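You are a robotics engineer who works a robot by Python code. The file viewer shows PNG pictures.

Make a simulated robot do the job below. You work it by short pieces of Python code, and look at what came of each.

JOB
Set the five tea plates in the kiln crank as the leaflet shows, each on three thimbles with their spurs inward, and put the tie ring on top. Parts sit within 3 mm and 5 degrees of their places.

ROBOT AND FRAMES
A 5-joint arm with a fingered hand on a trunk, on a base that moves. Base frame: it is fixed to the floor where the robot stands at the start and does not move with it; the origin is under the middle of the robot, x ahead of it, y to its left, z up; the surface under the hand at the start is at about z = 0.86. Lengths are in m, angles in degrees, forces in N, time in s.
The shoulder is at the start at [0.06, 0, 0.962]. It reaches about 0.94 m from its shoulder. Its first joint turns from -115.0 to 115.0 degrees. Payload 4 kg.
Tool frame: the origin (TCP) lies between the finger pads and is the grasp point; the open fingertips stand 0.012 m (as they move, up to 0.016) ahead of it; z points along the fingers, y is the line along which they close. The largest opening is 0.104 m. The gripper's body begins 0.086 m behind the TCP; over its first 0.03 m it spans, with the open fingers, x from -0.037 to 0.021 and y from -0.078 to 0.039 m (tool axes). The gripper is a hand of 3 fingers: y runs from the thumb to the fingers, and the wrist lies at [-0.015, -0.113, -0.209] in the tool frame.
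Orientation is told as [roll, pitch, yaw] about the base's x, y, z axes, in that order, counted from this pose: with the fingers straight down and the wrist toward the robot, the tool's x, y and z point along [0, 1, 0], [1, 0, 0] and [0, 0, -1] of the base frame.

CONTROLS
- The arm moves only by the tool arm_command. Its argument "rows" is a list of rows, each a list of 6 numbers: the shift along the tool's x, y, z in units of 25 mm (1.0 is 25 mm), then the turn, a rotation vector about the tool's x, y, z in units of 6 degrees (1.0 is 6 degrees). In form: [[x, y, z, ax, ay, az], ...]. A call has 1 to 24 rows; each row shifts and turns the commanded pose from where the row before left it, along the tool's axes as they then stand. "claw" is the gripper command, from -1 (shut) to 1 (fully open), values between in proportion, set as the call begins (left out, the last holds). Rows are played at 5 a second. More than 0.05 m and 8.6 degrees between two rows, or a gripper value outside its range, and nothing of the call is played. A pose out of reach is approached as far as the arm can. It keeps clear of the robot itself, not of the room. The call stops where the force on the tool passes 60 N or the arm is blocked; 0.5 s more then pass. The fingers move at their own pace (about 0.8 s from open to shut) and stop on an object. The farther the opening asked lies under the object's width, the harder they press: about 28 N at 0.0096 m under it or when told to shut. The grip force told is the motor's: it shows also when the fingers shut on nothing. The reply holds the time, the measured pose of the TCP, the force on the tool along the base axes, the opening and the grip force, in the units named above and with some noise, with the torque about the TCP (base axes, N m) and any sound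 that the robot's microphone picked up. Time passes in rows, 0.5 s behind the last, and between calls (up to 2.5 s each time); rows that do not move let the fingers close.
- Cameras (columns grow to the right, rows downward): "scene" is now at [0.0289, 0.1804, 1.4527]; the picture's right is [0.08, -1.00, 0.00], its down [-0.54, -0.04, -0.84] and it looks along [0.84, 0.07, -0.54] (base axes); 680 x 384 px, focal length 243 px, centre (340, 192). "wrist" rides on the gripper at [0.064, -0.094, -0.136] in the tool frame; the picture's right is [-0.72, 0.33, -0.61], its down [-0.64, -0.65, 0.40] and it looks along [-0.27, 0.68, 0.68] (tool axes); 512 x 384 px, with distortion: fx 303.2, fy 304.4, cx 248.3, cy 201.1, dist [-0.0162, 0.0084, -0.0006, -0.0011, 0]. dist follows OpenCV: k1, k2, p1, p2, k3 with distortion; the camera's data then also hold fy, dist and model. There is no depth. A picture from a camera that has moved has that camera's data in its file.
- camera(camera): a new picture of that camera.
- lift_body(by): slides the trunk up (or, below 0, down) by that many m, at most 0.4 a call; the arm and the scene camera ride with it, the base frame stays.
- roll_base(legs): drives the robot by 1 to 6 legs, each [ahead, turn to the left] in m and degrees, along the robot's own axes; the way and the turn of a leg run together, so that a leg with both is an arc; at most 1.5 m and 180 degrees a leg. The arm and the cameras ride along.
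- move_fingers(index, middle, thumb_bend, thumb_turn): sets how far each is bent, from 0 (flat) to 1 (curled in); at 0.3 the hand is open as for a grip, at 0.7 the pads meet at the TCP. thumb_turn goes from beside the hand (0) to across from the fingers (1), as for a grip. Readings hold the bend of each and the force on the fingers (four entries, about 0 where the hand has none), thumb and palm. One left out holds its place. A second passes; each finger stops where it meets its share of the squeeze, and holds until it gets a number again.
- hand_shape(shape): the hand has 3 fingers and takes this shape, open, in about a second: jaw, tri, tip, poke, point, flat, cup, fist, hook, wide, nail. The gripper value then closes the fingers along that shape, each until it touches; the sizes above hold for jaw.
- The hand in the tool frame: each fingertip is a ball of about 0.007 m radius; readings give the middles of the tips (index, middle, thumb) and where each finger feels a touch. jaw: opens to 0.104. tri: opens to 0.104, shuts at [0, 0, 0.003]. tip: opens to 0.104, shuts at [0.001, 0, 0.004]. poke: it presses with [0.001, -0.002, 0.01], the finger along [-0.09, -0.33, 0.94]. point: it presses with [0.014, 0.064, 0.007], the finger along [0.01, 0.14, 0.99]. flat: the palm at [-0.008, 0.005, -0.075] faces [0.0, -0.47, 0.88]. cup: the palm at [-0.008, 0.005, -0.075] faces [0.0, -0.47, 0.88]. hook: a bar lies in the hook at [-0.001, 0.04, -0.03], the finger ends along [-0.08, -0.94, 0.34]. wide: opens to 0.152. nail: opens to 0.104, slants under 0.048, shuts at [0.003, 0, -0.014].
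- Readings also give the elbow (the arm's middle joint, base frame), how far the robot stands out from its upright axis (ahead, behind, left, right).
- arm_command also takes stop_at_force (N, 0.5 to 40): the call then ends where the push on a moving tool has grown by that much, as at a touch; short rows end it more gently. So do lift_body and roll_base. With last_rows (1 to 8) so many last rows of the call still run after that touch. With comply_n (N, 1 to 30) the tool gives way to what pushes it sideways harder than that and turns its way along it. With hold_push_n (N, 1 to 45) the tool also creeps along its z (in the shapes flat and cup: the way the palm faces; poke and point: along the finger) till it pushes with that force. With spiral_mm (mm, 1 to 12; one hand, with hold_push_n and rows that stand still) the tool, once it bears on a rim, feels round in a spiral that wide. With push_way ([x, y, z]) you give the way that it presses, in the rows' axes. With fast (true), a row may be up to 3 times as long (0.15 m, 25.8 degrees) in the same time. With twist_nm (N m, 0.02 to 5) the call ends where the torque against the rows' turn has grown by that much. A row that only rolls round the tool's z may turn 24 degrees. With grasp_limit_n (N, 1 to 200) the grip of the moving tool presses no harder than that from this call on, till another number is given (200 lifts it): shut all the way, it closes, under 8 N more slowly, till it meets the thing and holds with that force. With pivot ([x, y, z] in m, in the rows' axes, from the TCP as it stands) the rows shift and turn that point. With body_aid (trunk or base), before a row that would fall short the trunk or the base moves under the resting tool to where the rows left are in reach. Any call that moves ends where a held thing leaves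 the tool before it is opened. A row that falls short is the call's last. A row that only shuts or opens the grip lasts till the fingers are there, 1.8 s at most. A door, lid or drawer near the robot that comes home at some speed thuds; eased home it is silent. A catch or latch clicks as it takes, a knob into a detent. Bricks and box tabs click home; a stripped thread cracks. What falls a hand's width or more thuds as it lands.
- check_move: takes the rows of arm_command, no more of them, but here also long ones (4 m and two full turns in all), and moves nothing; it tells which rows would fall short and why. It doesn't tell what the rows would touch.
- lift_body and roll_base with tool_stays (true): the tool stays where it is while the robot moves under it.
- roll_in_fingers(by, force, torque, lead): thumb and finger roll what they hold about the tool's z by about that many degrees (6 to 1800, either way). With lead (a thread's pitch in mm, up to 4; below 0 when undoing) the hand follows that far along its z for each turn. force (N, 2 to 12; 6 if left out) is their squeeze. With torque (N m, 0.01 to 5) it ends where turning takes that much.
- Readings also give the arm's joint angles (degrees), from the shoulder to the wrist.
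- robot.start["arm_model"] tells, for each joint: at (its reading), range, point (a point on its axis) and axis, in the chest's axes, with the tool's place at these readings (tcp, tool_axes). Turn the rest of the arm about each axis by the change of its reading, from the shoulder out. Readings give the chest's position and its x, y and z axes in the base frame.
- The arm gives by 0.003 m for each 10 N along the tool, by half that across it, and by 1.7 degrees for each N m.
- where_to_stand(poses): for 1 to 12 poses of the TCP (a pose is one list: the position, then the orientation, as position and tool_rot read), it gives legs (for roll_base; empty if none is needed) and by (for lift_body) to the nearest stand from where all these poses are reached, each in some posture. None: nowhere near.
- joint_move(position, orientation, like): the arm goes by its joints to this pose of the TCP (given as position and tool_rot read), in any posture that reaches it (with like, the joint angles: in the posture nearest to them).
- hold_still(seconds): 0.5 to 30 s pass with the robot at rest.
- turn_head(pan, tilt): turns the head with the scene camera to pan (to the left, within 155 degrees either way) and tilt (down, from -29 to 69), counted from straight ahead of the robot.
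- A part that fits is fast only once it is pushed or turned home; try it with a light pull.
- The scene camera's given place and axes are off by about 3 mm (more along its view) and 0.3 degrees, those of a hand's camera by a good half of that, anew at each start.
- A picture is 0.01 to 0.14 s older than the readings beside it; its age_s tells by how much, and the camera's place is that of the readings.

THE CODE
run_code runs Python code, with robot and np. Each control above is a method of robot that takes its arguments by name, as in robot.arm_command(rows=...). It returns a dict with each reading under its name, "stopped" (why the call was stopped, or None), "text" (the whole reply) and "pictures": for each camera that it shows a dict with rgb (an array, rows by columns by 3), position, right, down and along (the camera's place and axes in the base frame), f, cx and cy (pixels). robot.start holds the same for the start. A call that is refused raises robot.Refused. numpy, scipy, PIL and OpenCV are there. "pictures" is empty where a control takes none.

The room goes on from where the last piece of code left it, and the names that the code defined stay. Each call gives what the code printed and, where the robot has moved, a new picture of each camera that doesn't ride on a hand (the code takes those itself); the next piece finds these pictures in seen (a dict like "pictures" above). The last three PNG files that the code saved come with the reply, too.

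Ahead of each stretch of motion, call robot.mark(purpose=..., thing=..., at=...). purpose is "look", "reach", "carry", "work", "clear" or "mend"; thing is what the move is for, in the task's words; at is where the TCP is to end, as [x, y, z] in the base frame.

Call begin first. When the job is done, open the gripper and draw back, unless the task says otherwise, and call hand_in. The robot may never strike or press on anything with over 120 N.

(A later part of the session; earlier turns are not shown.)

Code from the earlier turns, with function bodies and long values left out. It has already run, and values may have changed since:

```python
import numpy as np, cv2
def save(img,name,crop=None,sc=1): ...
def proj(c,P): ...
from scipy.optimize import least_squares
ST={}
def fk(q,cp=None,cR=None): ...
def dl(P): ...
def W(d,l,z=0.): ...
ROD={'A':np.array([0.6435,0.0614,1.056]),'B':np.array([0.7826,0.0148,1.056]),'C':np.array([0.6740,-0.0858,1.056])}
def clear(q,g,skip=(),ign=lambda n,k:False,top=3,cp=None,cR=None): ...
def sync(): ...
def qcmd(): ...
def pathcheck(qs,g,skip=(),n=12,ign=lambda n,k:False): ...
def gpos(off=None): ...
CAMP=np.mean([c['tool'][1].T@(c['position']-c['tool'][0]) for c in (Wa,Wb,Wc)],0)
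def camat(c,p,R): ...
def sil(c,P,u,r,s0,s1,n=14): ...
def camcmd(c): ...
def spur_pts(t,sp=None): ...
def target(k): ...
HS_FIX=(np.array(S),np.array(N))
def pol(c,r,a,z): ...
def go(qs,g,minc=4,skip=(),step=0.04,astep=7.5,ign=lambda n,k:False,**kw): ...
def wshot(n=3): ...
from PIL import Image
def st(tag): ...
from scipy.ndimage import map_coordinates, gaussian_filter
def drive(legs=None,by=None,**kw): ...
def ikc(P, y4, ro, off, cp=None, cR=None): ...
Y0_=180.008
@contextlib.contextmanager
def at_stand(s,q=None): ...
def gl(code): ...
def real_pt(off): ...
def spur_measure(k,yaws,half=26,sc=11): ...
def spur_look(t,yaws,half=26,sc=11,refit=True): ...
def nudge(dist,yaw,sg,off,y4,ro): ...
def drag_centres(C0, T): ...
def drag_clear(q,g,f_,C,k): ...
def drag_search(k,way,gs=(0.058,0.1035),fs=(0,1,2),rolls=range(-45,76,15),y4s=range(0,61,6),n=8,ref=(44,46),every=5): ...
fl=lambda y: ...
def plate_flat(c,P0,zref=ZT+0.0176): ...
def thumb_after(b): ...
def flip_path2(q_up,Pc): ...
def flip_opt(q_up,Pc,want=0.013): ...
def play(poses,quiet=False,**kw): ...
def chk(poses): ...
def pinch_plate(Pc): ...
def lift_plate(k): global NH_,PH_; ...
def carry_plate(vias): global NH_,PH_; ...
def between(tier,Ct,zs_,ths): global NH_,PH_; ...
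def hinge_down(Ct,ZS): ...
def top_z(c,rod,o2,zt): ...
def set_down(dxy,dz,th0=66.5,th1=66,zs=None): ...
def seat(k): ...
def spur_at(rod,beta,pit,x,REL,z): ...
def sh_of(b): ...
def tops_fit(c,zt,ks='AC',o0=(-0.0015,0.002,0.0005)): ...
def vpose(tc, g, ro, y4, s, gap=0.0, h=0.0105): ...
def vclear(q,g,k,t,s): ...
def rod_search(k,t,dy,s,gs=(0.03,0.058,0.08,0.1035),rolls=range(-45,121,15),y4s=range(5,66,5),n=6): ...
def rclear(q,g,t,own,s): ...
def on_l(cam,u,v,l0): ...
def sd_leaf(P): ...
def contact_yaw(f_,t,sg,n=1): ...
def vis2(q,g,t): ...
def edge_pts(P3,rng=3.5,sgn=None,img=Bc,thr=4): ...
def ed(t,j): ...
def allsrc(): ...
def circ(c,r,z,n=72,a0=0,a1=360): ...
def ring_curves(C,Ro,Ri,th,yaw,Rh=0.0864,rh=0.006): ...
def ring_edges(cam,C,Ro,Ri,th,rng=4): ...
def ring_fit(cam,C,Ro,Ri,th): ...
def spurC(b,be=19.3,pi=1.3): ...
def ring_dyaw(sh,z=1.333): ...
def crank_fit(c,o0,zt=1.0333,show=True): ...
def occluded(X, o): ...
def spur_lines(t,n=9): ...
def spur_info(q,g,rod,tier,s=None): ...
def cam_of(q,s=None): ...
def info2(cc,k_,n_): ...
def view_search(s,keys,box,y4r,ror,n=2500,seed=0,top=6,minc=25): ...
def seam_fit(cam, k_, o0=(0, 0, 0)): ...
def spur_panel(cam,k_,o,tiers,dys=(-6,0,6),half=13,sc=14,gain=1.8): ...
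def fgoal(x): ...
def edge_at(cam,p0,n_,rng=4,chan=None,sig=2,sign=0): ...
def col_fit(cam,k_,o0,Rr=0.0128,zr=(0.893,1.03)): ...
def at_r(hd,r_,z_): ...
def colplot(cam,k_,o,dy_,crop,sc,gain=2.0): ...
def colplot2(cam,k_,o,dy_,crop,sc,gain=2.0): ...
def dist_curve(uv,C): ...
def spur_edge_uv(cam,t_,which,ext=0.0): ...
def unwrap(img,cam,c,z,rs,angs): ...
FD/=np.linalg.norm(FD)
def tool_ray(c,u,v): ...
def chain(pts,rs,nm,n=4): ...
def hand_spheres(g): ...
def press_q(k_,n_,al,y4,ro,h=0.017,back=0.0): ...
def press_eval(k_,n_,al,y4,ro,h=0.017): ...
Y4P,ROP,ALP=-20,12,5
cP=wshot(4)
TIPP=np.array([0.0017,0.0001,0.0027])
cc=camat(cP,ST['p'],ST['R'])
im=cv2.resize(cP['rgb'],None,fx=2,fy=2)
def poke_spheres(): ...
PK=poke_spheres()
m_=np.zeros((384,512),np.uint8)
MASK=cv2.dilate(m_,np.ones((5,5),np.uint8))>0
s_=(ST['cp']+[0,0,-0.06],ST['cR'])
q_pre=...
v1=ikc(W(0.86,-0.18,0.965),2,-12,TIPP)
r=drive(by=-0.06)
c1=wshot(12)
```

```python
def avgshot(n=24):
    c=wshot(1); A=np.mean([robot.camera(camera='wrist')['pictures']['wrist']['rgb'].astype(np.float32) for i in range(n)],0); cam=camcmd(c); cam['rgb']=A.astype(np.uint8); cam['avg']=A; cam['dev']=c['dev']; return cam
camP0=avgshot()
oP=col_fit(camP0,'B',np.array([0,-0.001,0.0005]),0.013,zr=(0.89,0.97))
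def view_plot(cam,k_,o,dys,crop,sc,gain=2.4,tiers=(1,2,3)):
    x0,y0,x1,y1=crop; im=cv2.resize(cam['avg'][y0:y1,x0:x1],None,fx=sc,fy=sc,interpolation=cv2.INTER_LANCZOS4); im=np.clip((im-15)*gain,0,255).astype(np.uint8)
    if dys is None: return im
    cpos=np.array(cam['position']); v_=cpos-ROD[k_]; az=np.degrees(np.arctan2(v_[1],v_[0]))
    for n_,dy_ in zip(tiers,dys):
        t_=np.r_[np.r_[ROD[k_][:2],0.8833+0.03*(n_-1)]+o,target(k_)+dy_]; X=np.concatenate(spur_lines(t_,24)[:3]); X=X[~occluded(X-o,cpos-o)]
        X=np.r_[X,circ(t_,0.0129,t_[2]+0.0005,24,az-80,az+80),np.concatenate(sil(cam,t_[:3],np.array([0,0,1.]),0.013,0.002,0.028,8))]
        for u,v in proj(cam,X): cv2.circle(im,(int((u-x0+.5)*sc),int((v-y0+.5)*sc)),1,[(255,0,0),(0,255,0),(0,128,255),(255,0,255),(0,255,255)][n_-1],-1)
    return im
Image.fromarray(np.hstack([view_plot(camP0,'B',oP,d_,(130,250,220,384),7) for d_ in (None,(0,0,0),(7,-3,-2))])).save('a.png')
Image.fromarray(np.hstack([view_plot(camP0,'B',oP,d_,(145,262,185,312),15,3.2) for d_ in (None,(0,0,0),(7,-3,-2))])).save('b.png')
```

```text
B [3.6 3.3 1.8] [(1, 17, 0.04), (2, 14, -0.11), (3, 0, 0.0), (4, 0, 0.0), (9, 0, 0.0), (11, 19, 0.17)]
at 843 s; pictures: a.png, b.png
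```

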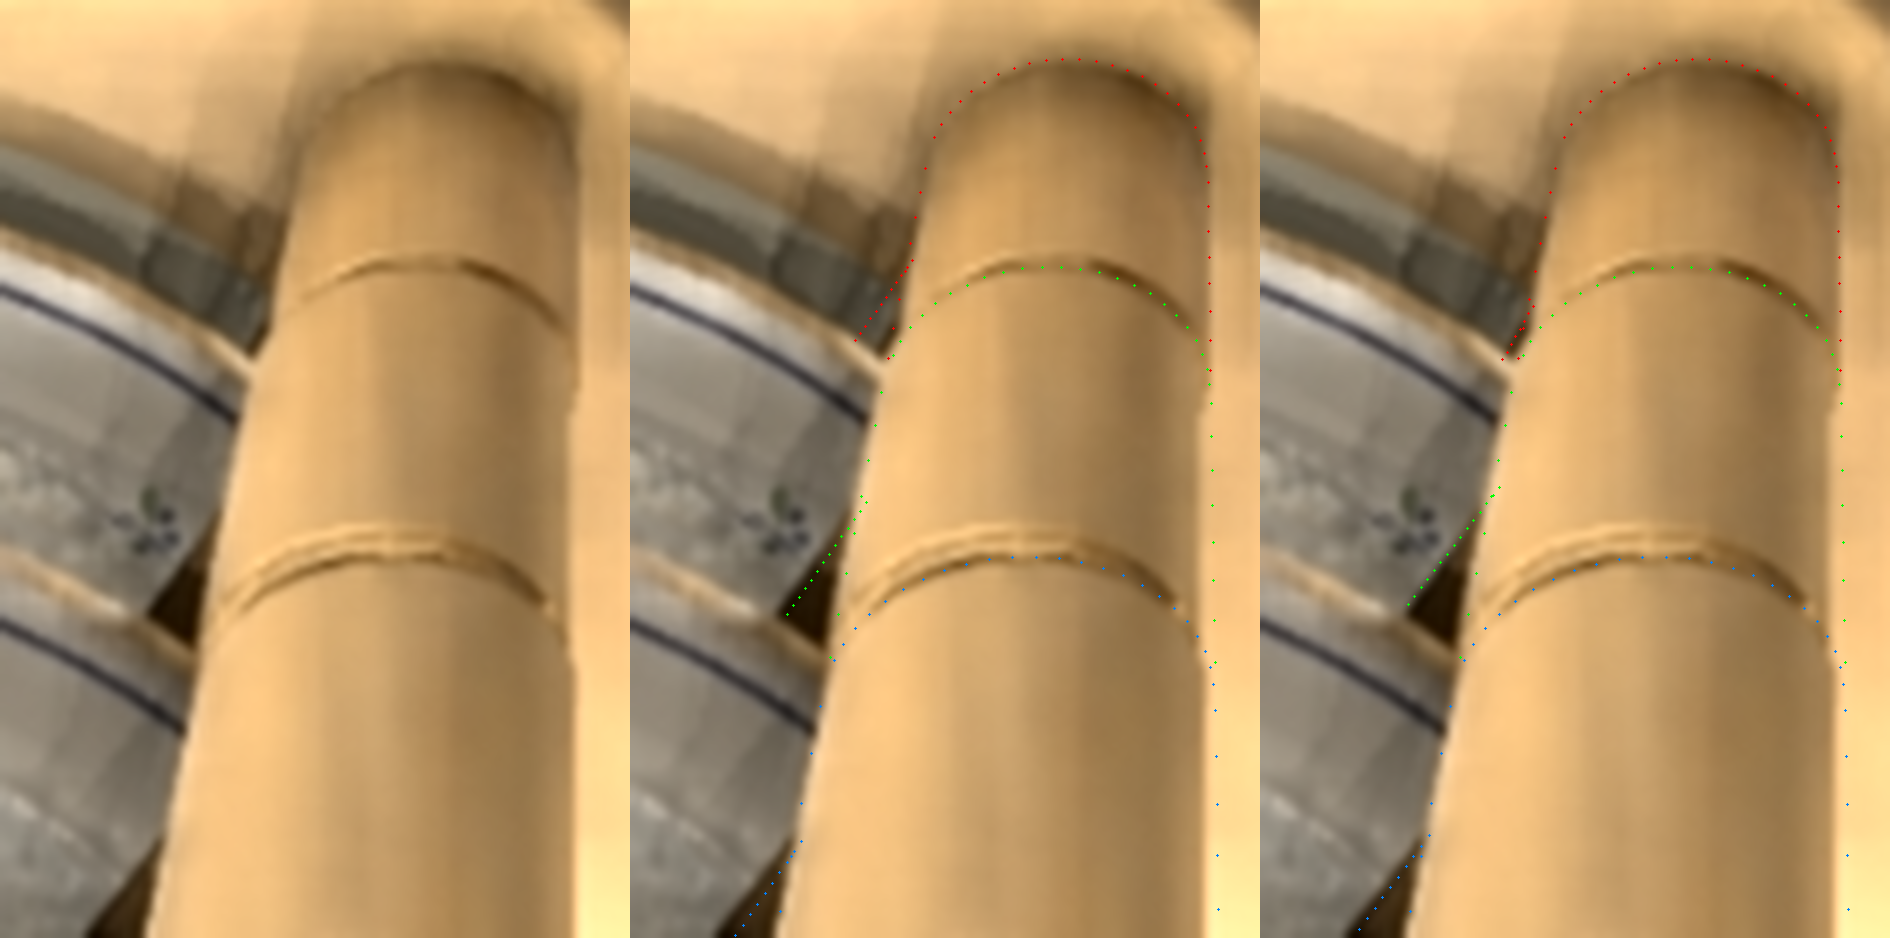

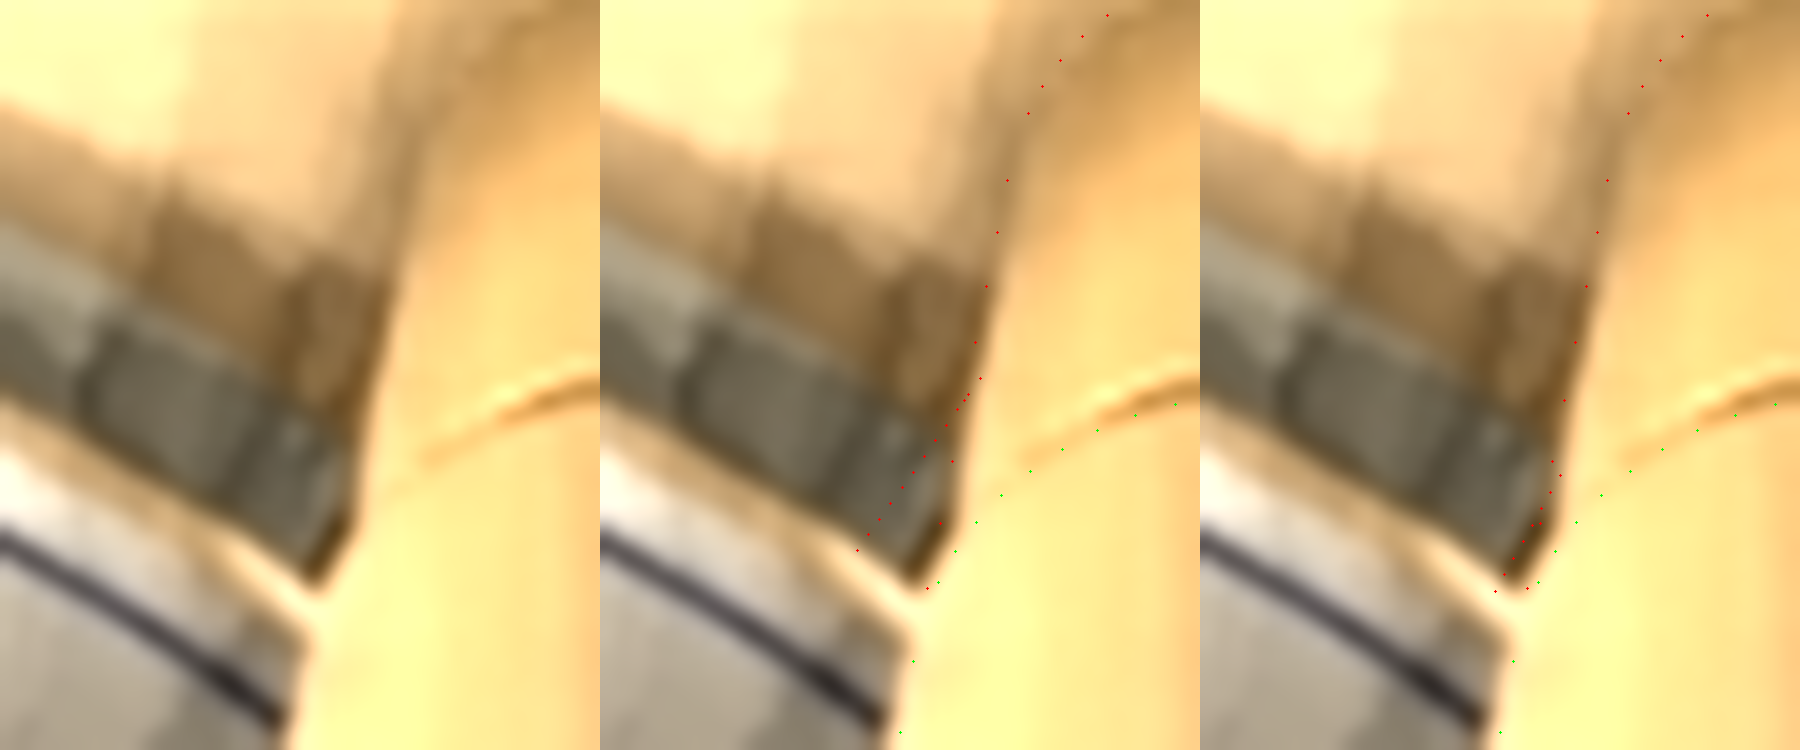

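```python
def tip_poses(Ps,y4=None,ro=None):
    q=qcmd(); y4=Y0_-q[1:4].sum() if y4 is None else y4; ro=q[4] if ro is None else ro
    return [fk(ikc(P_,y4,ro,TIPP)) for P_ in Ps]
def nt(al): a_=np.radians(al+11.8); return -np.array([np.cos(a_),np.sin(a_),0]),np.array([-np.sin(a_),np.cos(a_),0])
T0=gpos(TIPP); axisB=ROD['B'][:2]+[0.002,0.002]; v_=T0[:2]-axisB; print(np.linalg.norm(v_),np.degrees(np.arctan2(v_[1],v_[0]))-11.8)
nP,tP=nt(np.degrees(np.arctan2(v_[1],v_[0]))-11.8)
F0=np.array(robot.hold_still(seconds=0.5)['mean force']); print(F0)
robot.mark(purpose="mend",thing="lowest thimble on the far rod (turn its spur inward)",at=(ST['p']+0.016*nP).round(3).tolist())
ds=np.r_[0.004,0.008,0.0105,np.arange(0.012,0.0225,0.001)]
r=play(tip_poses([T0+d_*nP-[0,0,0.002] for d_ in ds]),stop_at_force=1.5); st('touch'); print(r['text'])
```

```text
0.03541877624917744 3.906651893092029
[-0.01  0.09 -0.17]
t 846.3 p [0.8045, 0.0236, 0.9052] rot [-7.4, 56.3, 15.1] F [0.7, 0.2, -0.3] gap 0.0 grip 0.0 stop stopped in row 13: the force on the tool changed by as much as was asked; the commanded pose now lies on the row's line, as far along as the tool got
touch t 846.3 p [0.8045, 0.0236, 0.9052] F [0.7, 0.2, -0.3] Fm None gap 0.0 ff [0.8, 0.0] 0.0 tips [[2.0, 1.4, 3.4], [-8.8, -3.8, -47.4], [5.6, -3.5, -40.9]] rel [[-1.4, -3.0, 4.8], None, None] stopped in row 13: the force on the tool changed by as much as was asked; the commanded pose now lies on the row's line, as far along as the tool got
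t: 846.3
position: [0.8045, 0.0236, 0.9052]
tool_rot: [-7.4, 56.3, 15.1]
wrist_force: [0.7, 0.2, -0.3]
ft_torque: [-0.05, 0.01, 0.02]
finger_gap: 0.0
grip_force: 0.0
shape: poke
bend: [0.71, 0.93, 1.0, 1.0]
finger forces: [0.8, 0.0, 0.0, 0.1, 0.0, 0.1]
fingertips: [[0.002, 0.0014, 0.0034], [-0.0088, -0.0038, -0.0474], [0.0056, -0.0035, -0.0409]]
touch: [[0.0006, -0.0016, 0.0082], -, -]
joint angles: [-27.0, 80.9, 0.0, 41.4, 0.0, 77.6, 12.2]
elbow: [0.6374, -0.1093, 1.2722]
joints allow a turn about the tool's z of: [0.0, 0.0]
trunk travel left (down, up): [-0.771, 0.219]
robot x, y, heading: [0.2919, -0.2954, 5.8]
stands out: [0.71, 0.286, 0.382, 0.326]
chest position: [0.2944, -0.2985, 1.2577]
chest axes: [[0.995, 0.1001, -0.0001], [-0.1001, 0.995, -0.0002], [0.0001, 0.0002, 1.0]]
head pan, tilt: [21.9, 39.9]
stopped in row 13: the force on the tool changed by as much as was asked; the commanded pose now lies on the row's line, as far along as the tool got
at 846 s; pictures: scene
```

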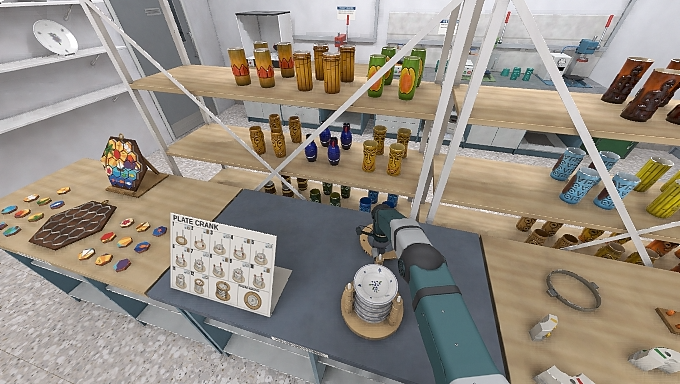

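```python
def rep(tag,n=None):
    r=ST['r']; F=np.array(r.get('mean force') or r['wrist_force'])-F0; tp_=real_pt(np.array(r['fingertips'][0])); v_=tp_[:2]-ROD[KROD][:2]; al=np.degrees(np.arctan2(v_[1],v_[0]))-11.8; n_,t_=nt(al)
    tc=r.get('touch') or [None]
    print(tag,'N %.1f T %.1f V %.1f'%(-F@n_,-F@t_,-F[2]),'ff',r['finger forces'],'tip',(np.array(r['fingertips'][0])*1e3).round(1),'r %.1f al %.1f z %.4f'%(np.linalg.norm(v_)*1e3,al,tp_[2]),'rel',None if tc[0] is None else ((np.array(tc[0])-r['fingertips'][0])*1e3).round(1),'bend',r['bend'][0],r['stopped'])
KROD='B'
def tmove(dn,dt=0.0,dz=0.0,n=2,hold=3,**kw):
    T0=gpos(TIPP); d_=dn*nP+dt*tP+np.array([0,0,dz]); ps=tip_poses([T0+d_*(i+1)/n for i in range(n)]); r=play(ps+[ps[-1]]*hold,quiet=True,**kw); rep('%.1f %.1f'%(dn*1e3,dt*1e3)); return r
rep('touch'); r=tmove(0.002)
```

```text
touch N 0.7 T 0.2 V 0.1 ff [0.8, 0.0, 0.0, 0.1, 0.0, 0.1] tip [2.  1.4 3.4] r 19.8 al 9.2 z 0.9020 rel [-1.4 -3.   4.8] bend 0.71 stopped in row 13: the force on the tool changed by as much as was asked; the commanded pose now lies on the row's line, as far along as the tool got
2.0 0.0 N 2.4 T -0.5 V -0.2 ff [3.0, 0.0, 0.0, 0.0, 0.1, 0.0] tip [2.  1.4 3.4] r 17.7 al 7.0 z 0.9029 rel [-1.1 -3.7  4.9] bend 0.71 None
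at 848 s; pictures: scene
```

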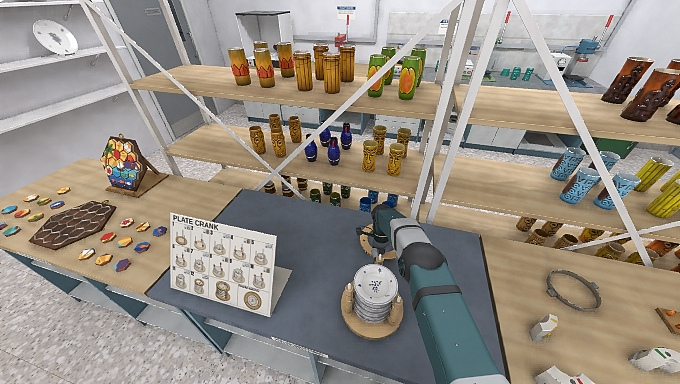

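```python
camP1=avgshot(12)
r=tmove(0.0012)
camP2=avgshot(12)
def crop_at(cam,P_,half,sc,gain=2.6):
    u,v=proj(cam,P_)[0]; x0,y0=int(u-half),int(min(v-half,384-2*half)); im=cv2.resize(cam['avg'][y0:y0+2*half,x0:x0+2*half],None,fx=sc,fy=sc,interpolation=cv2.INTER_LANCZOS4); return np.clip((im-15)*gain,0,255).astype(np.uint8)
PB1=pol(ROD['B'],0.006,192,0.915)
Image.fromarray(np.hstack([crop_at(c_,PB1,50,6) for c_ in (camP0,camP1,camP2)])).save('a.png')
```

```text
1.2 0.0 N 4.6 T 0.1 V 0.7 ff [4.4, 0.0, 0.1, 0.0, 0.0, 0.0] tip [2.2 0.  2.5] r 17.6 al 8.2 z 0.9049 rel [-1.  -2.2  4.1] bend 0.71 None
at 849 s; pictures: scene, a.png
```

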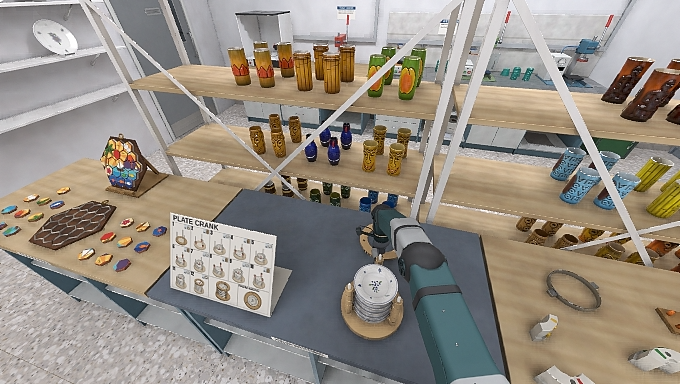

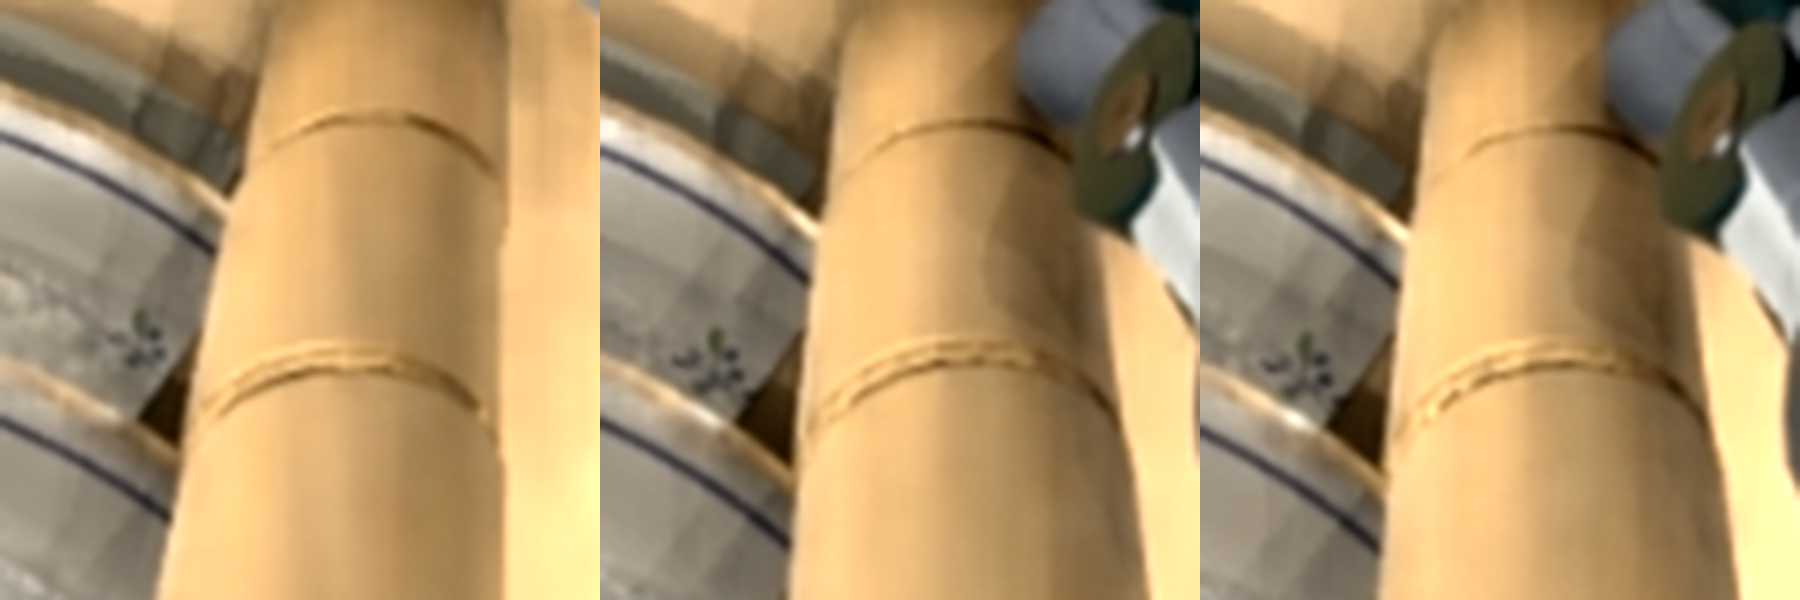

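```python
r=tmove(0.0003,-0.0012)
camP3=avgshot(12)
PB1=pol(ROD['B'],0.012,192,0.905)
Image.fromarray(np.hstack([crop_at(c_,PB1,28,14,3.2) for c_ in (camP2,camP3)])).save('a.png')
```

```text
0.3 -1.2 N 5.9 T -0.4 V 0.4 ff [5.9, 0.0, 0.0, 0.0, 0.0, 0.0] tip [1.1 0.5 3.4] r 18.6 al 8.1 z 0.9038 rel [-0.2 -2.   3.6] bend 0.71 None
at 850 s; pictures: scene, a.png
```

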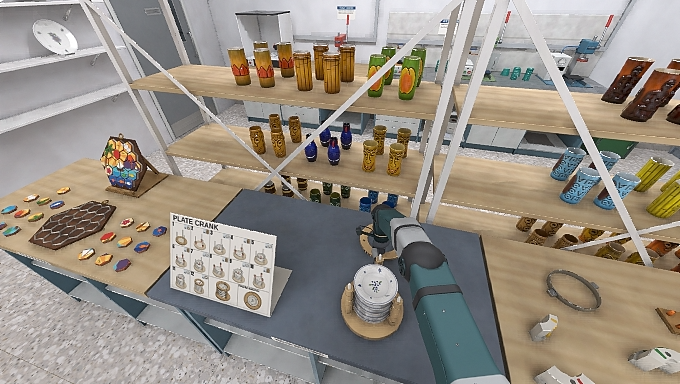

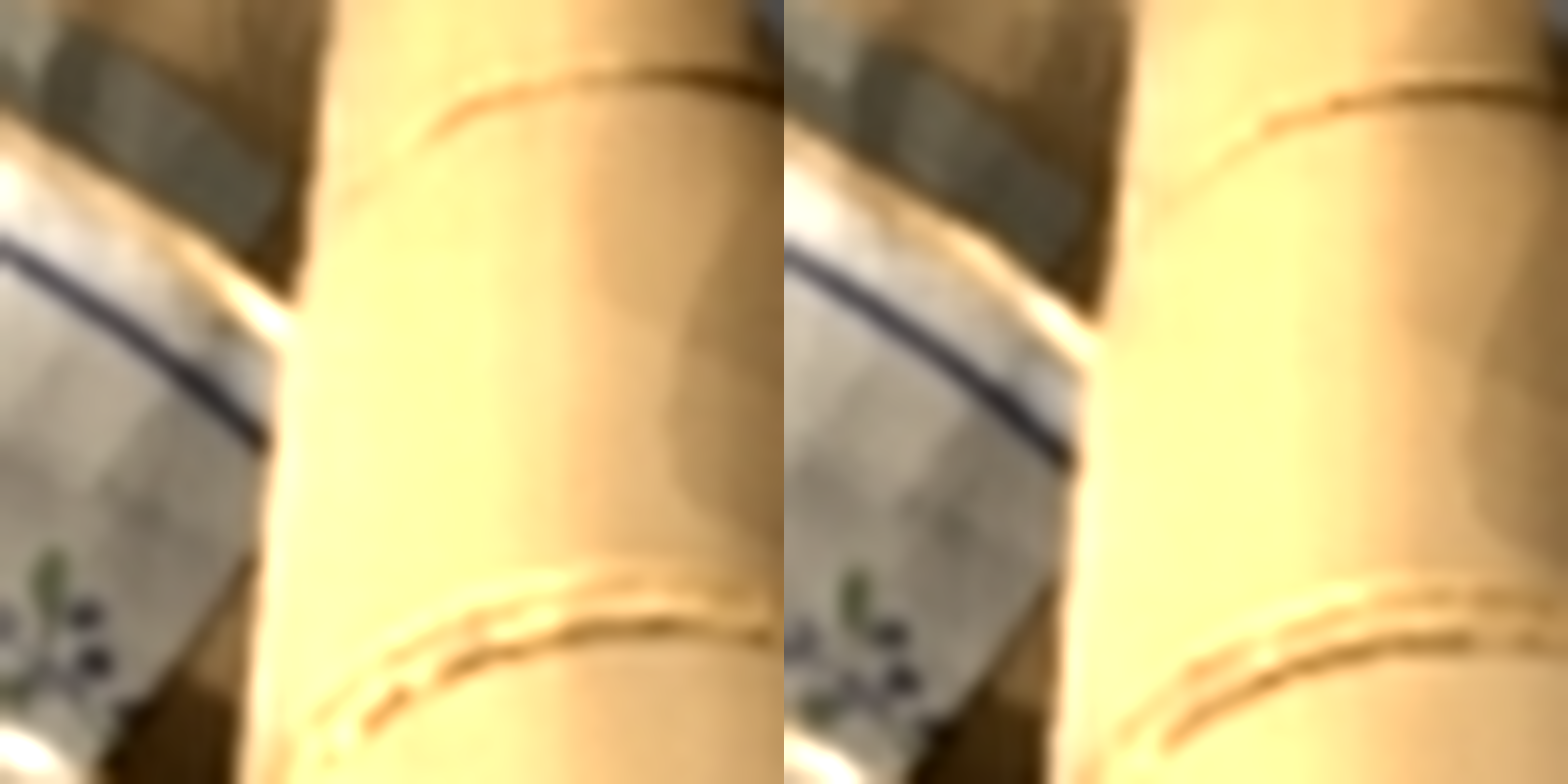

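```python
def reg_to(camA,camB,box):
    x0,y0,x1,y1=box; A=camA['avg'].mean(2).astype(np.float32); B=camB['avg'].mean(2).astype(np.float32); m=np.zeros(A.shape,np.uint8); m[y0:y1,x0:x1]=1
    pa=proj(camA,PB1)[0]; pb=proj(camB,PB1)[0]; M=np.array([[1,0,pb[0]-pa[0]-0],[0,1,pb[1]-pa[1]]],np.float32); M2=M.copy(); M2[0,2]+=x0; M2[1,2]+=y0
    _,M2=cv2.findTransformECC(A[y0:y1,x0:x1].copy(),B,M2,cv2.MOTION_AFFINE,(3,200,1e-6),None,1)
    M2[:,2]-=M2[:,:2]@np.array([x0,y0],np.float32); return cv2.warpAffine(camB['avg'],M2,(512,384),flags=cv2.INTER_LANCZOS4|cv2.WARP_INVERSE_MAP)
r=tmove(0.0001,-0.0012)
camP4=avgshot(12)
Image.fromarray(np.hstack([crop_at(c_,PB1,28,14,3.2) for c_ in (camP2,camP4)])).save('a.png')
```

```text
0.1 -1.2 N 6.2 T -3.3 V 0.4 ff [6.6, 0.0, 0.1, 0.0, 0.0, 0.1] tip [1.8 0.  2.6] r 18.1 al 7.9 z 0.9033 rel [ 0.6 -2.1  4.4] bend 0.71 None
at 851 s; pictures: scene, a.png
```

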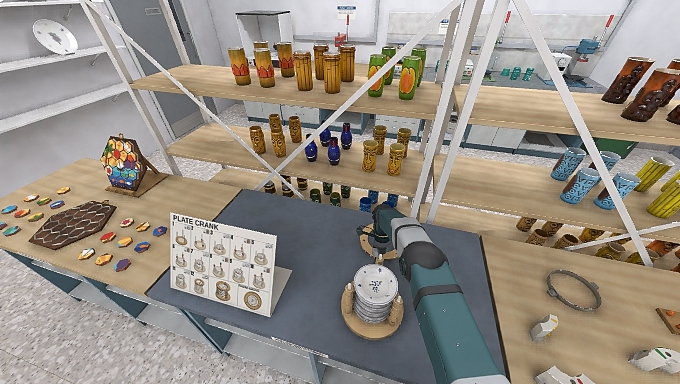

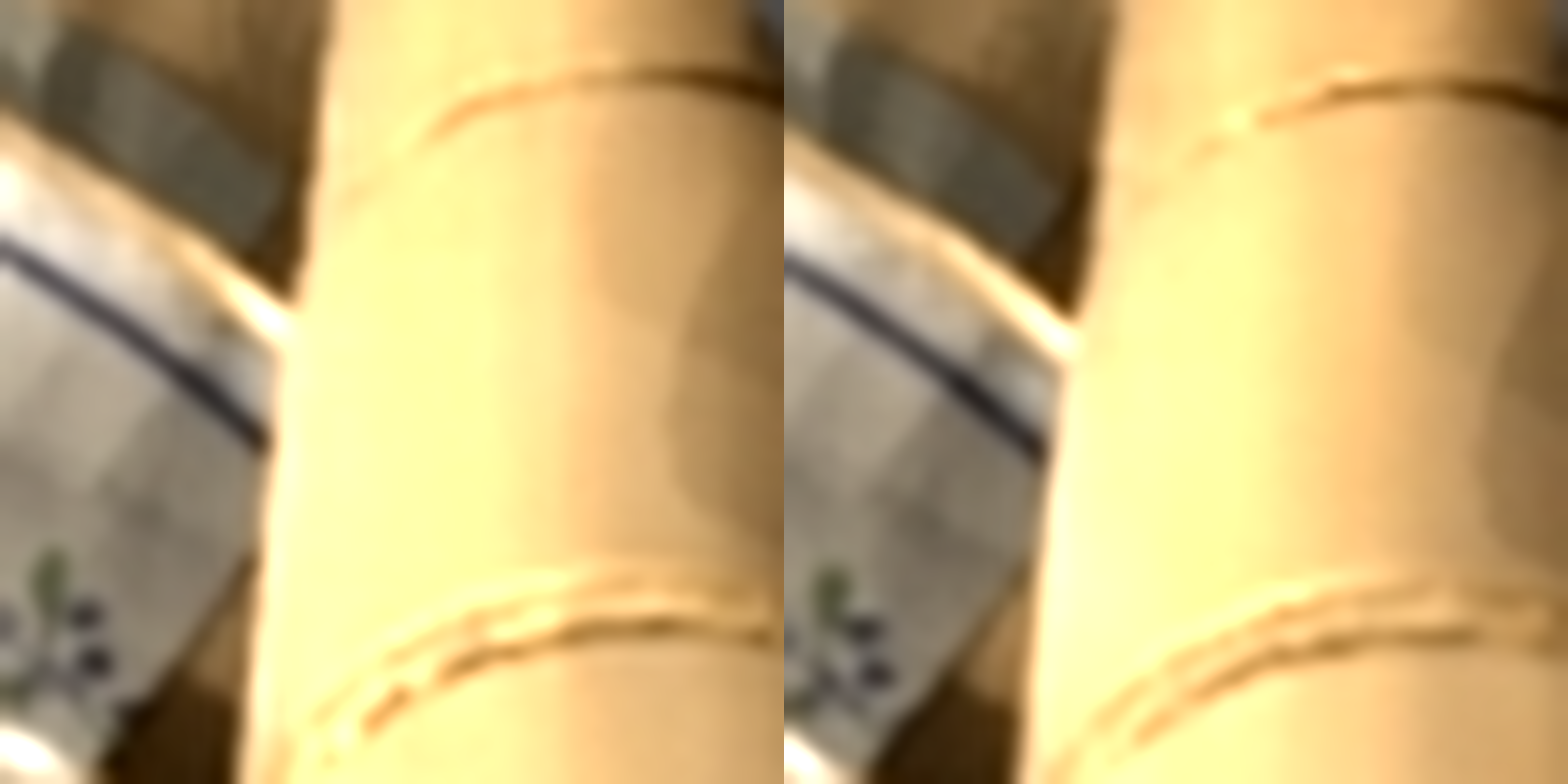

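```python
r=tmove(0.0001,-0.001)
camP5=avgshot(12)
def cmp2(cA,cB_,half=28,sc=14,P_=None,box=None):
    P_=PB1 if P_ is None else P_; u,v=proj(cA,P_)[0]; box=box or (int(u-70),int(v),int(u-12),380)
    w=dict(cA); w['avg']=reg_to(cA,cB_,box); return np.hstack([crop_at(c_,P_,half,sc,3.0) for c_ in (cA,w)])
Image.fromarray(cmp2(camP2,camP5)).save('a.png')
```

```text
0.1 -1.0 N 6.2 T -3.2 V 1.1 ff [6.3, 0.0, 0.0, 0.0, 0.0, 0.1] tip [1.8 0.  2.6] r 18.0 al 6.7 z 0.9033 rel [ 0.2 -1.8  4.2] bend 0.71 None
at 852 s; pictures: scene, a.png
```

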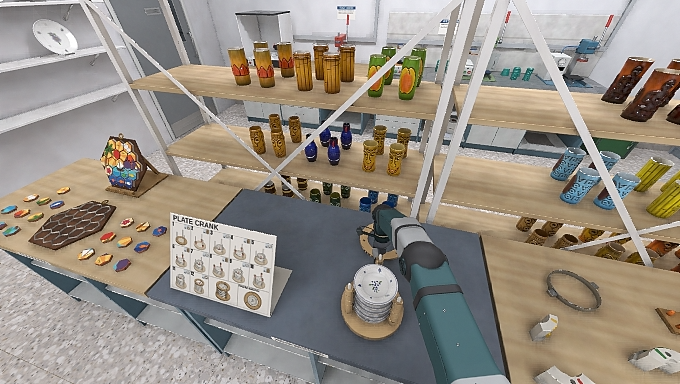

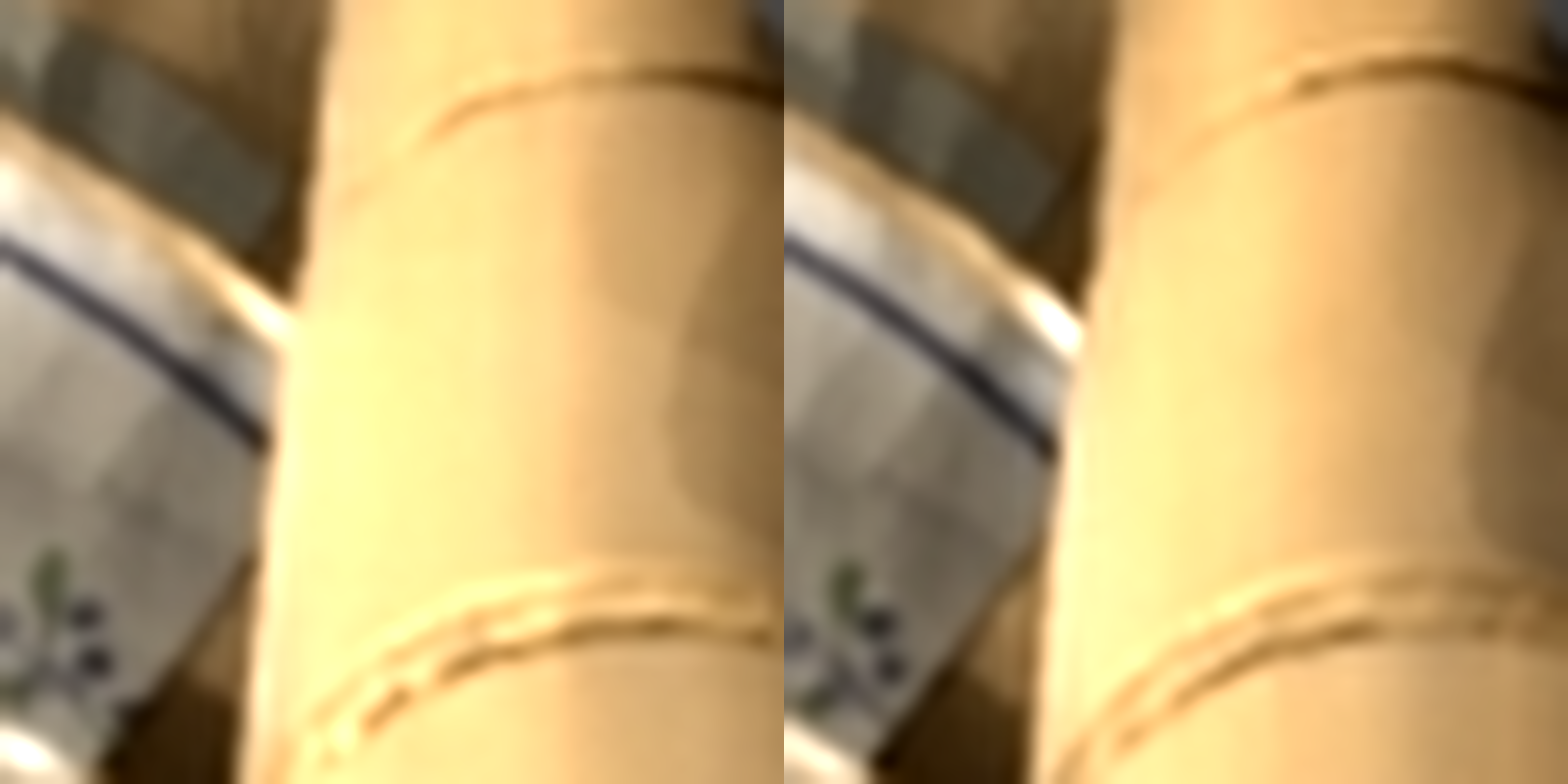

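```python
def tier_fit(cam,k_,n_,o0,y0=0.0,verbose=False,which=None):
    A=cam['avg']; Lum=A.mean(2); Rm=A[...,0]-A[...,2]; Rr=Rm/(Lum+5)*100; cpos=np.array(cam['position']); x=np.r_[o0[:2],y0]; oz=o0[2]
    def inmask(X): return X[0]<3 or X[0]>508 or X[1]<3 or X[1]>380 or MASK[int(X[1]),int(X[0])]
    def geom(x):
        t_=np.r_[ROD[k_][:2]+x[:2],0.8833+0.03*(n_-1)+oz,target(k_)+x[2]]; v_=cpos-t_[:3]; az=np.degrees(np.arctan2(v_[1],v_[0])); al=np.degrees(np.arccos(0.013/np.hypot(*v_[:2])))
        sg=1 if np.sin(np.radians(az-target(k_)))>0 else -1; V=spur_pts(t_); a,b=(0,3) if sg>0 else (1,4)
        return t_,az,al,sg,V[a],V[b]
    for rng in (3,1.5):
        t_,az,al,sg,Va,Vb=geom(x); o=np.r_[x[:2],oz]; obs=[]
        for s_ in (-sg,sg):
            for h in np.arange(0.003,0.028,0.0015):
                P_=pol(t_,0.013,az+s_*al,t_[2]+h); p0=proj(cam,P_)[0]
                if inmask(p0): continue
                tt=proj(cam,P_+[0,0,0.001])[0]-p0; nn=np.array([tt[1],-tt[0]])/np.linalg.norm(tt)
                if nn@(p0-proj(cam,np.r_[t_[:2],P_[2]])[0])<0: nn=-nn
                e_=edge_at(cam,p0,nn,rng,Lum if s_==-sg else Rm,sign=-1)
                if e_ is not None and e_[1]>(5 if s_==-sg else 6): obs.append(('sil',(s_,h),nn,e_[0]))
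        for a_ in np.arange(-60,61,8):
            P_=pol(t_,0.0129,az+a_,t_[2]+0.0003); p0=proj(cam,P_)[0]
            if inmask(p0): continue
            tt=proj(cam,pol(t_,0.0129,az+a_+2,P_[2]))[0]-p0; nn=np.array([tt[1],-tt[0]])/np.linalg.norm(tt); ss=np.arange(-rng-1.5,rng+1.5,0.125); X=p0+ss[:,None]*nn
            v=gaussian_filter(map_coordinates(Lum,X.T[::-1],order=1),3); d2=np.gradient(np.gradient(v))*64; i=np.argmax(d2[8:-8])+8
            if d2[i]>2.5: obs.append(('seam',a_,nn,X[i]))
        for s_ in np.arange(0.0,0.9,0.03):
            P_=Va*(1-s_)+Vb*s_; p0=proj(cam,P_)[0]; tt=proj(cam,Vb)[0]-proj(cam,Va)[0]; nn=np.array([tt[1],-tt[0]])/np.linalg.norm(tt)
            if nn@(p0-proj(cam,P_+[0,0,0.001])[0])<0: nn=-nn
            Ps=np.array([P_+(Vb-Va)*e for e in (-0.1,0,0.1)])
            if inmask(p0) or occluded(Ps-o,cpos-o).any(): continue
            e_=edge_at(cam,p0,nn,rng,Rr,sign=-1)
            if e_ is not None and e_[1]>5: obs.append(('sp',s_,nn,e_[0]))
        def fn(x):
            t_,az,al,sg,Va,Vb=geom(x); r=[]
            for kd,pr,nn,X in obs:
                P_=pol(t_,0.013,az+pr[0]*al,t_[2]+pr[1]) if kd=='sil' else pol(t_,0.0129,az+pr,t_[2]+0.0003) if kd=='seam' else Va*(1-pr)+Vb*pr
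                r.append((proj(cam,P_)[0]-X)@nn)
            return np.r_[r,(x[:2]-o0[:2])*100,(x[2]-y0)*0.005]
        sol=least_squares(fn,x,loss='cauchy',f_scale=0.3,x_scale=[1e-3,1e-3,3]); x=sol.x
    return x,[sum(1 for o_ in obs if o_[0]==kd) for kd in ('sil','seam','sp')],np.median(np.abs(sol.fun))
def fits(cam,y0s=(5,-1,-2),oz=0.0,k_='B',tiers=(1,2,3),o0=None):
    o0=np.r_[0.0,0.0,oz] if o0 is None else o0; o=seam_fit_q(cam,k_,o0); out=[]
    for n_,y0 in zip(tiers,y0s):
        x,cnt,md=tier_fit(cam,k_,n_,o,y0); out.append(x); print('  %s%d'%(k_,n_),(x[:2]*1e3).round(1),'yaw %.1f'%x[2],cnt,round(md,2),end=';')
    print(); return o,out
def seam_fit_q(cam,k_,o0):
    # coarse: best shift of the seams and the plate-side silhouette at fixed height
    Lum=cam['avg'].mean(2); G2=gaussian_filter(Lum,0.7)-gaussian_filter(Lum,2.0); cpos=np.array(cam['position']); v_=cpos-ROD[k_]; az=np.degrees(np.arctan2(v_[1],v_[0])); best=None
    X=np.concatenate([circ(ROD[k_],0.0129,0.8833+0.03*n_,25,az-65,az+65) for n_ in (1,2,3,4)])
    for dx in np.arange(-0.005,0.0051,0.00025):
        for dy in np.arange(-0.005,0.0051,0.00025):
            uv=proj(cam,X+o0+[dx,dy,0]); ok=(uv[:,0]>1)&(uv[:,0]<510)&(uv[:,1]>1)&(uv[:,1]<382); s=np.clip(map_coordinates(G2,uv[ok].T[::-1],order=1),-8,3).sum()
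            if best is None or s<best[0]: best=(s,dx,dy)
    return o0+[best[1],best[2],0]
for nm,c_ in (('P0',camP0),('P2',camP2),('P3',camP3),('P4',camP4),('P5',camP5)):
    print(nm,c_['dev'].round(1),end=''); fits(c_,oz=-c_['dev'][2]*1e-3)
```

```text
P0 [ 0.2  1.  -0.6]  B1 [2.8 1.6] yaw 3.8 [17, 15, 8] 0.19;  B2 [3.  3.2] yaw -0.0 [17, 16, 14] 0.1;  B3 [2.8 2.3] yaw -3.4 [10, 16, 10] 0.15;
P2 [2.4 1.1 0.8]  B1 [-0.4 -0.2] yaw 4.4 [17, 12, 10] 0.18;  B2 [-0.4  0.9] yaw -0.4 [17, 10, 13] 0.1;  B3 [-0.2  0.2] yaw -2.5 [18, 16, 18] 0.12;
P3 [1.6 1.8 1.2]  B1 [-0.  -1.4] yaw 3.9 [17, 12, 10] 0.14;  B2 [ 0.  -0.2] yaw -0.4 [17, 11, 13] 0.14;  B3 [ 0.2 -1. ] yaw -2.7 [18, 16, 18] 0.12;
P4 [ 2.1  0.9 -0.5]  B1 [-0.2 -0.3] yaw 1.5 [16, 14, 10] 0.13;  B2 [0. 1.] yaw -3.0 [17, 11, 15] 0.13;  B3 [0.3 0.4] yaw -4.8 [18, 16, 19] 0.17;
P5 [ 1.8  1.7 -0.5]  B1 [-0.1 -0.9] yaw -0.8 [17, 14, 11] 0.14;  B2 [0.3 0.5] yaw -5.0 [17, 11, 15] 0.13;  B3 [ 0.5 -0.2] yaw -7.5 [18, 16, 20] 0.14;
at 852 s; pictures: none, as the robot has not moved
```

```python
T0=gpos(TIPP); T1=T0-0.004*nP+0.001*tP; T2=T0-0.009*nP+0.003*tP+[0,0,0.010]; T3=T0-0.009*nP+0.003*tP+[0,0,0.022]; T4=T0-0.008*nP+0.003*tP+[0,0,0.027]
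robot.mark(purpose="mend",thing="second thimble on the far rod (turn its spur inward)",at=(ST['p']+[0,0,0.027]).round(3).tolist())
r=play(tip_poses([T0-0.002*nP,T1,T2,T3,T4])); rep('up')
camQ0=avgshot(16); print(camQ0['dev']); o_,xs=fits(camQ0,(0,-5,-7,-8),oz=-camQ0['dev'][2]*1e-3,tiers=(1,2,3,4))
Image.fromarray(np.hstack([view_plot(camQ0,'B',o_,d_,(150,215,250,384),6,tiers=(1,2,3,4)) for d_ in (None,(0,0,0,0),[x[2] for x in xs])])).save('a.png')
```

```text
t 853.7 p [0.8098, 0.024, 0.933] rot [-7.3, 56.3, 15.2] F [0.5, -0.5, 0.0] gap 0.0 grip 0.1 stop None
up N 0.3 T 0.7 V -0.2 ff [0.0, 0.1, 0.0, 0.1, 0.1, 0.0] tip [1.8 0.7 3.4] r 24.6 al 5.3 z 0.9304 rel None bend 0.71 None
[ 1.22128419 -0.5146851   0.34400791]
  B1 [0.6 0.4] yaw -1.3 [18, 16, 11] 0.17;  B2 [0.8 1.7] yaw -5.5 [17, 13, 14] 0.14;  B3 [1.4 1.9] yaw -5.4 [17, 16, 16] 0.15;  B4 [1.6 1.7] yaw -8.4 [20, 16, 22] 0.26;
at 854 s; pictures: scene, a.png
```

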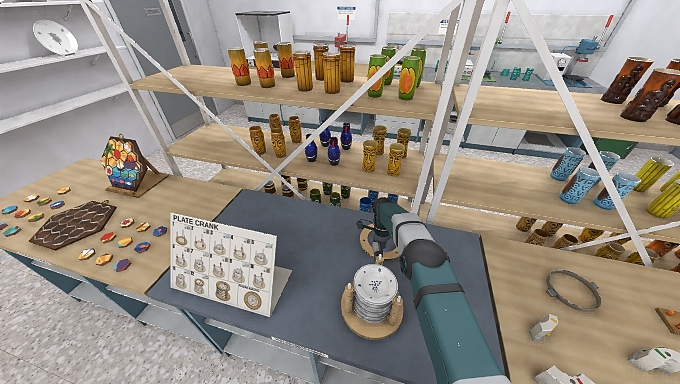

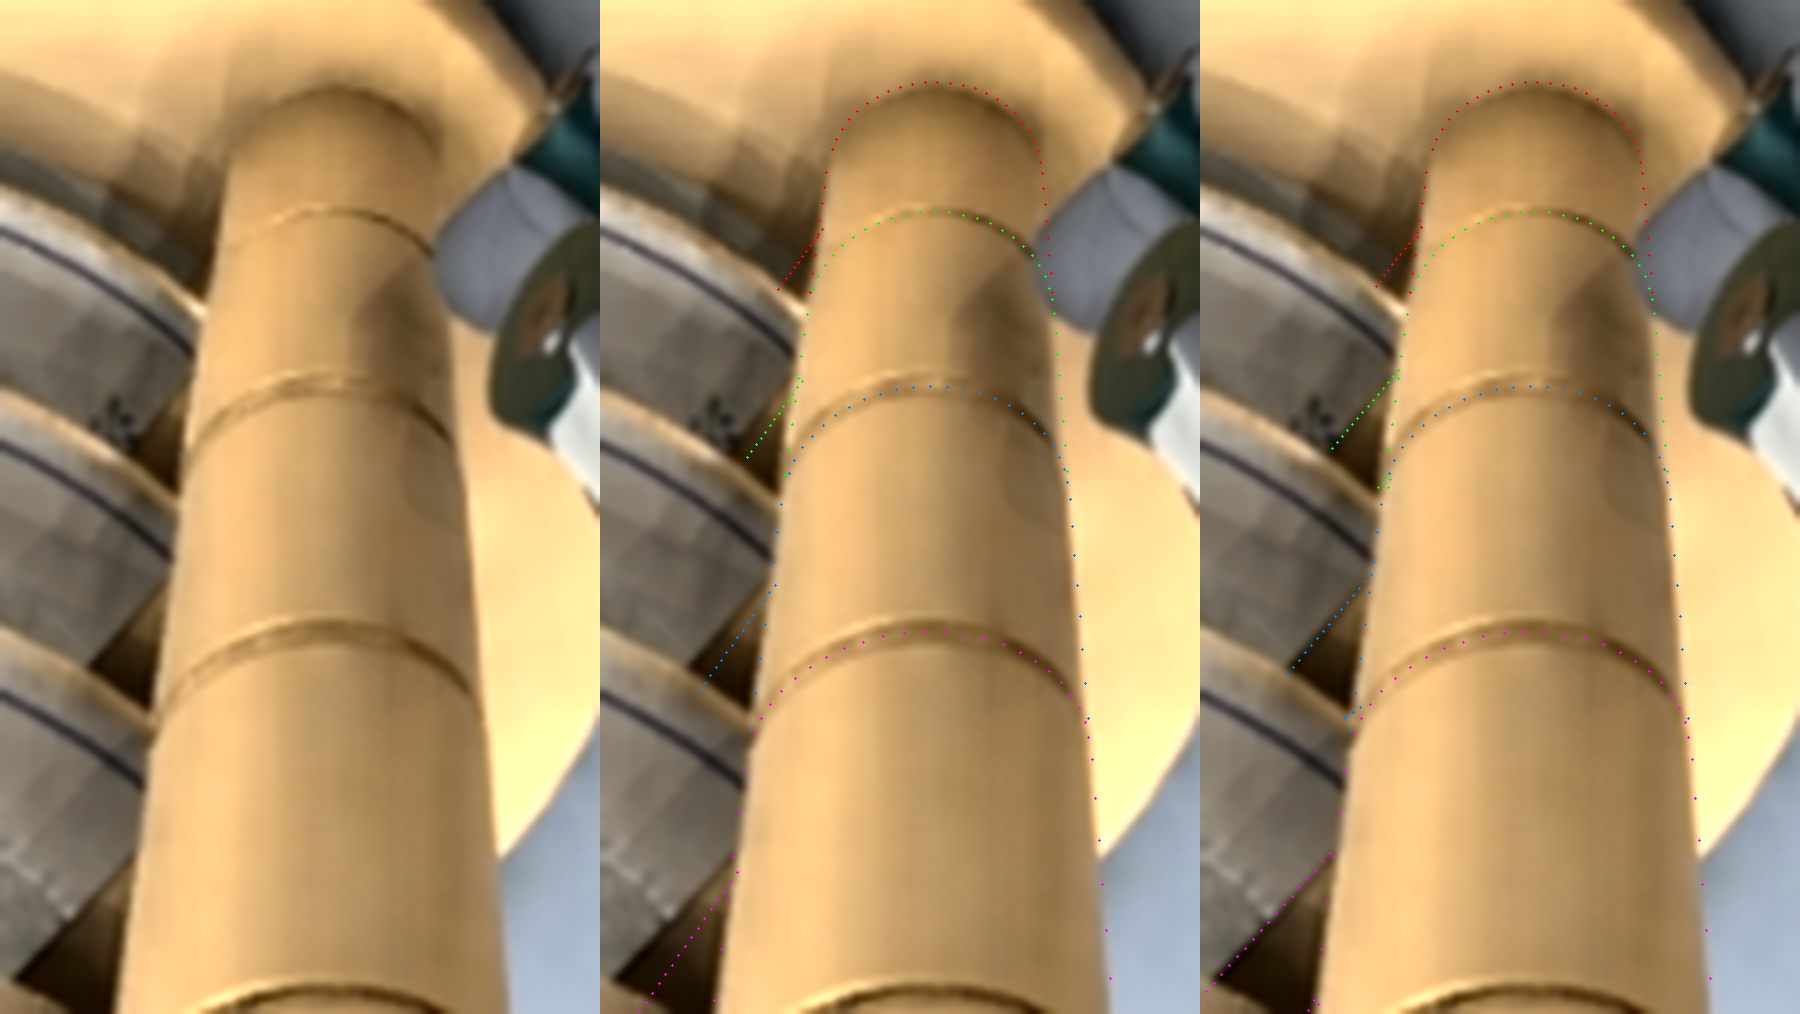

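```python
T0=gpos(TIPP); ds=np.r_[0.003,0.0045,0.0055,0.0065,0.0073,0.008]
r=play(tip_poses([T0+d_*nP for d_ in ds])+tip_poses([T0+ds[-1]*nP])*3,stop_at_force=6,quiet=True); rep('press')
if not r['stopped']:
    r=tmove(0.0001,0.0015)
camQ1=avgshot(12); o_,xs=fits(camQ1,(0,-5,-6,-8),oz=-camQ1['dev'][2]*1e-3,tiers=(1,2,3,4))
```

```text
press N 2.7 T 0.1 V 0.0 ff [3.7, 0.0, 0.0, 0.0, 0.0, 0.0] tip [1.6 1.1 4.2] r 17.4 al 3.0 z 0.9294 rel [ 0.6 -2.3  3.6] bend 0.71 None
0.1 1.5 N 5.5 T 1.2 V 1.5 ff [5.5, 0.0, 0.0, 0.1, 0.1, 0.1] tip [1.7 0.3 3.6] r 17.5 al 9.6 z 0.9301 rel [-0.8 -1.1  5. ] bend 0.71 None
  B1 [-1.1 -1. ] yaw -0.2 [17, 16, 11] 0.13;  B2 [-0.6 -0.1] yaw 6.1 [17, 13, 11] 0.23;  B3 [-0.4 -0.1] yaw 0.3 [17, 11, 15] 0.11;  B4 [-0.4 -0.2] yaw -2.5 [27, 16, 18] 0.14;
at 857 s; pictures: scene
```

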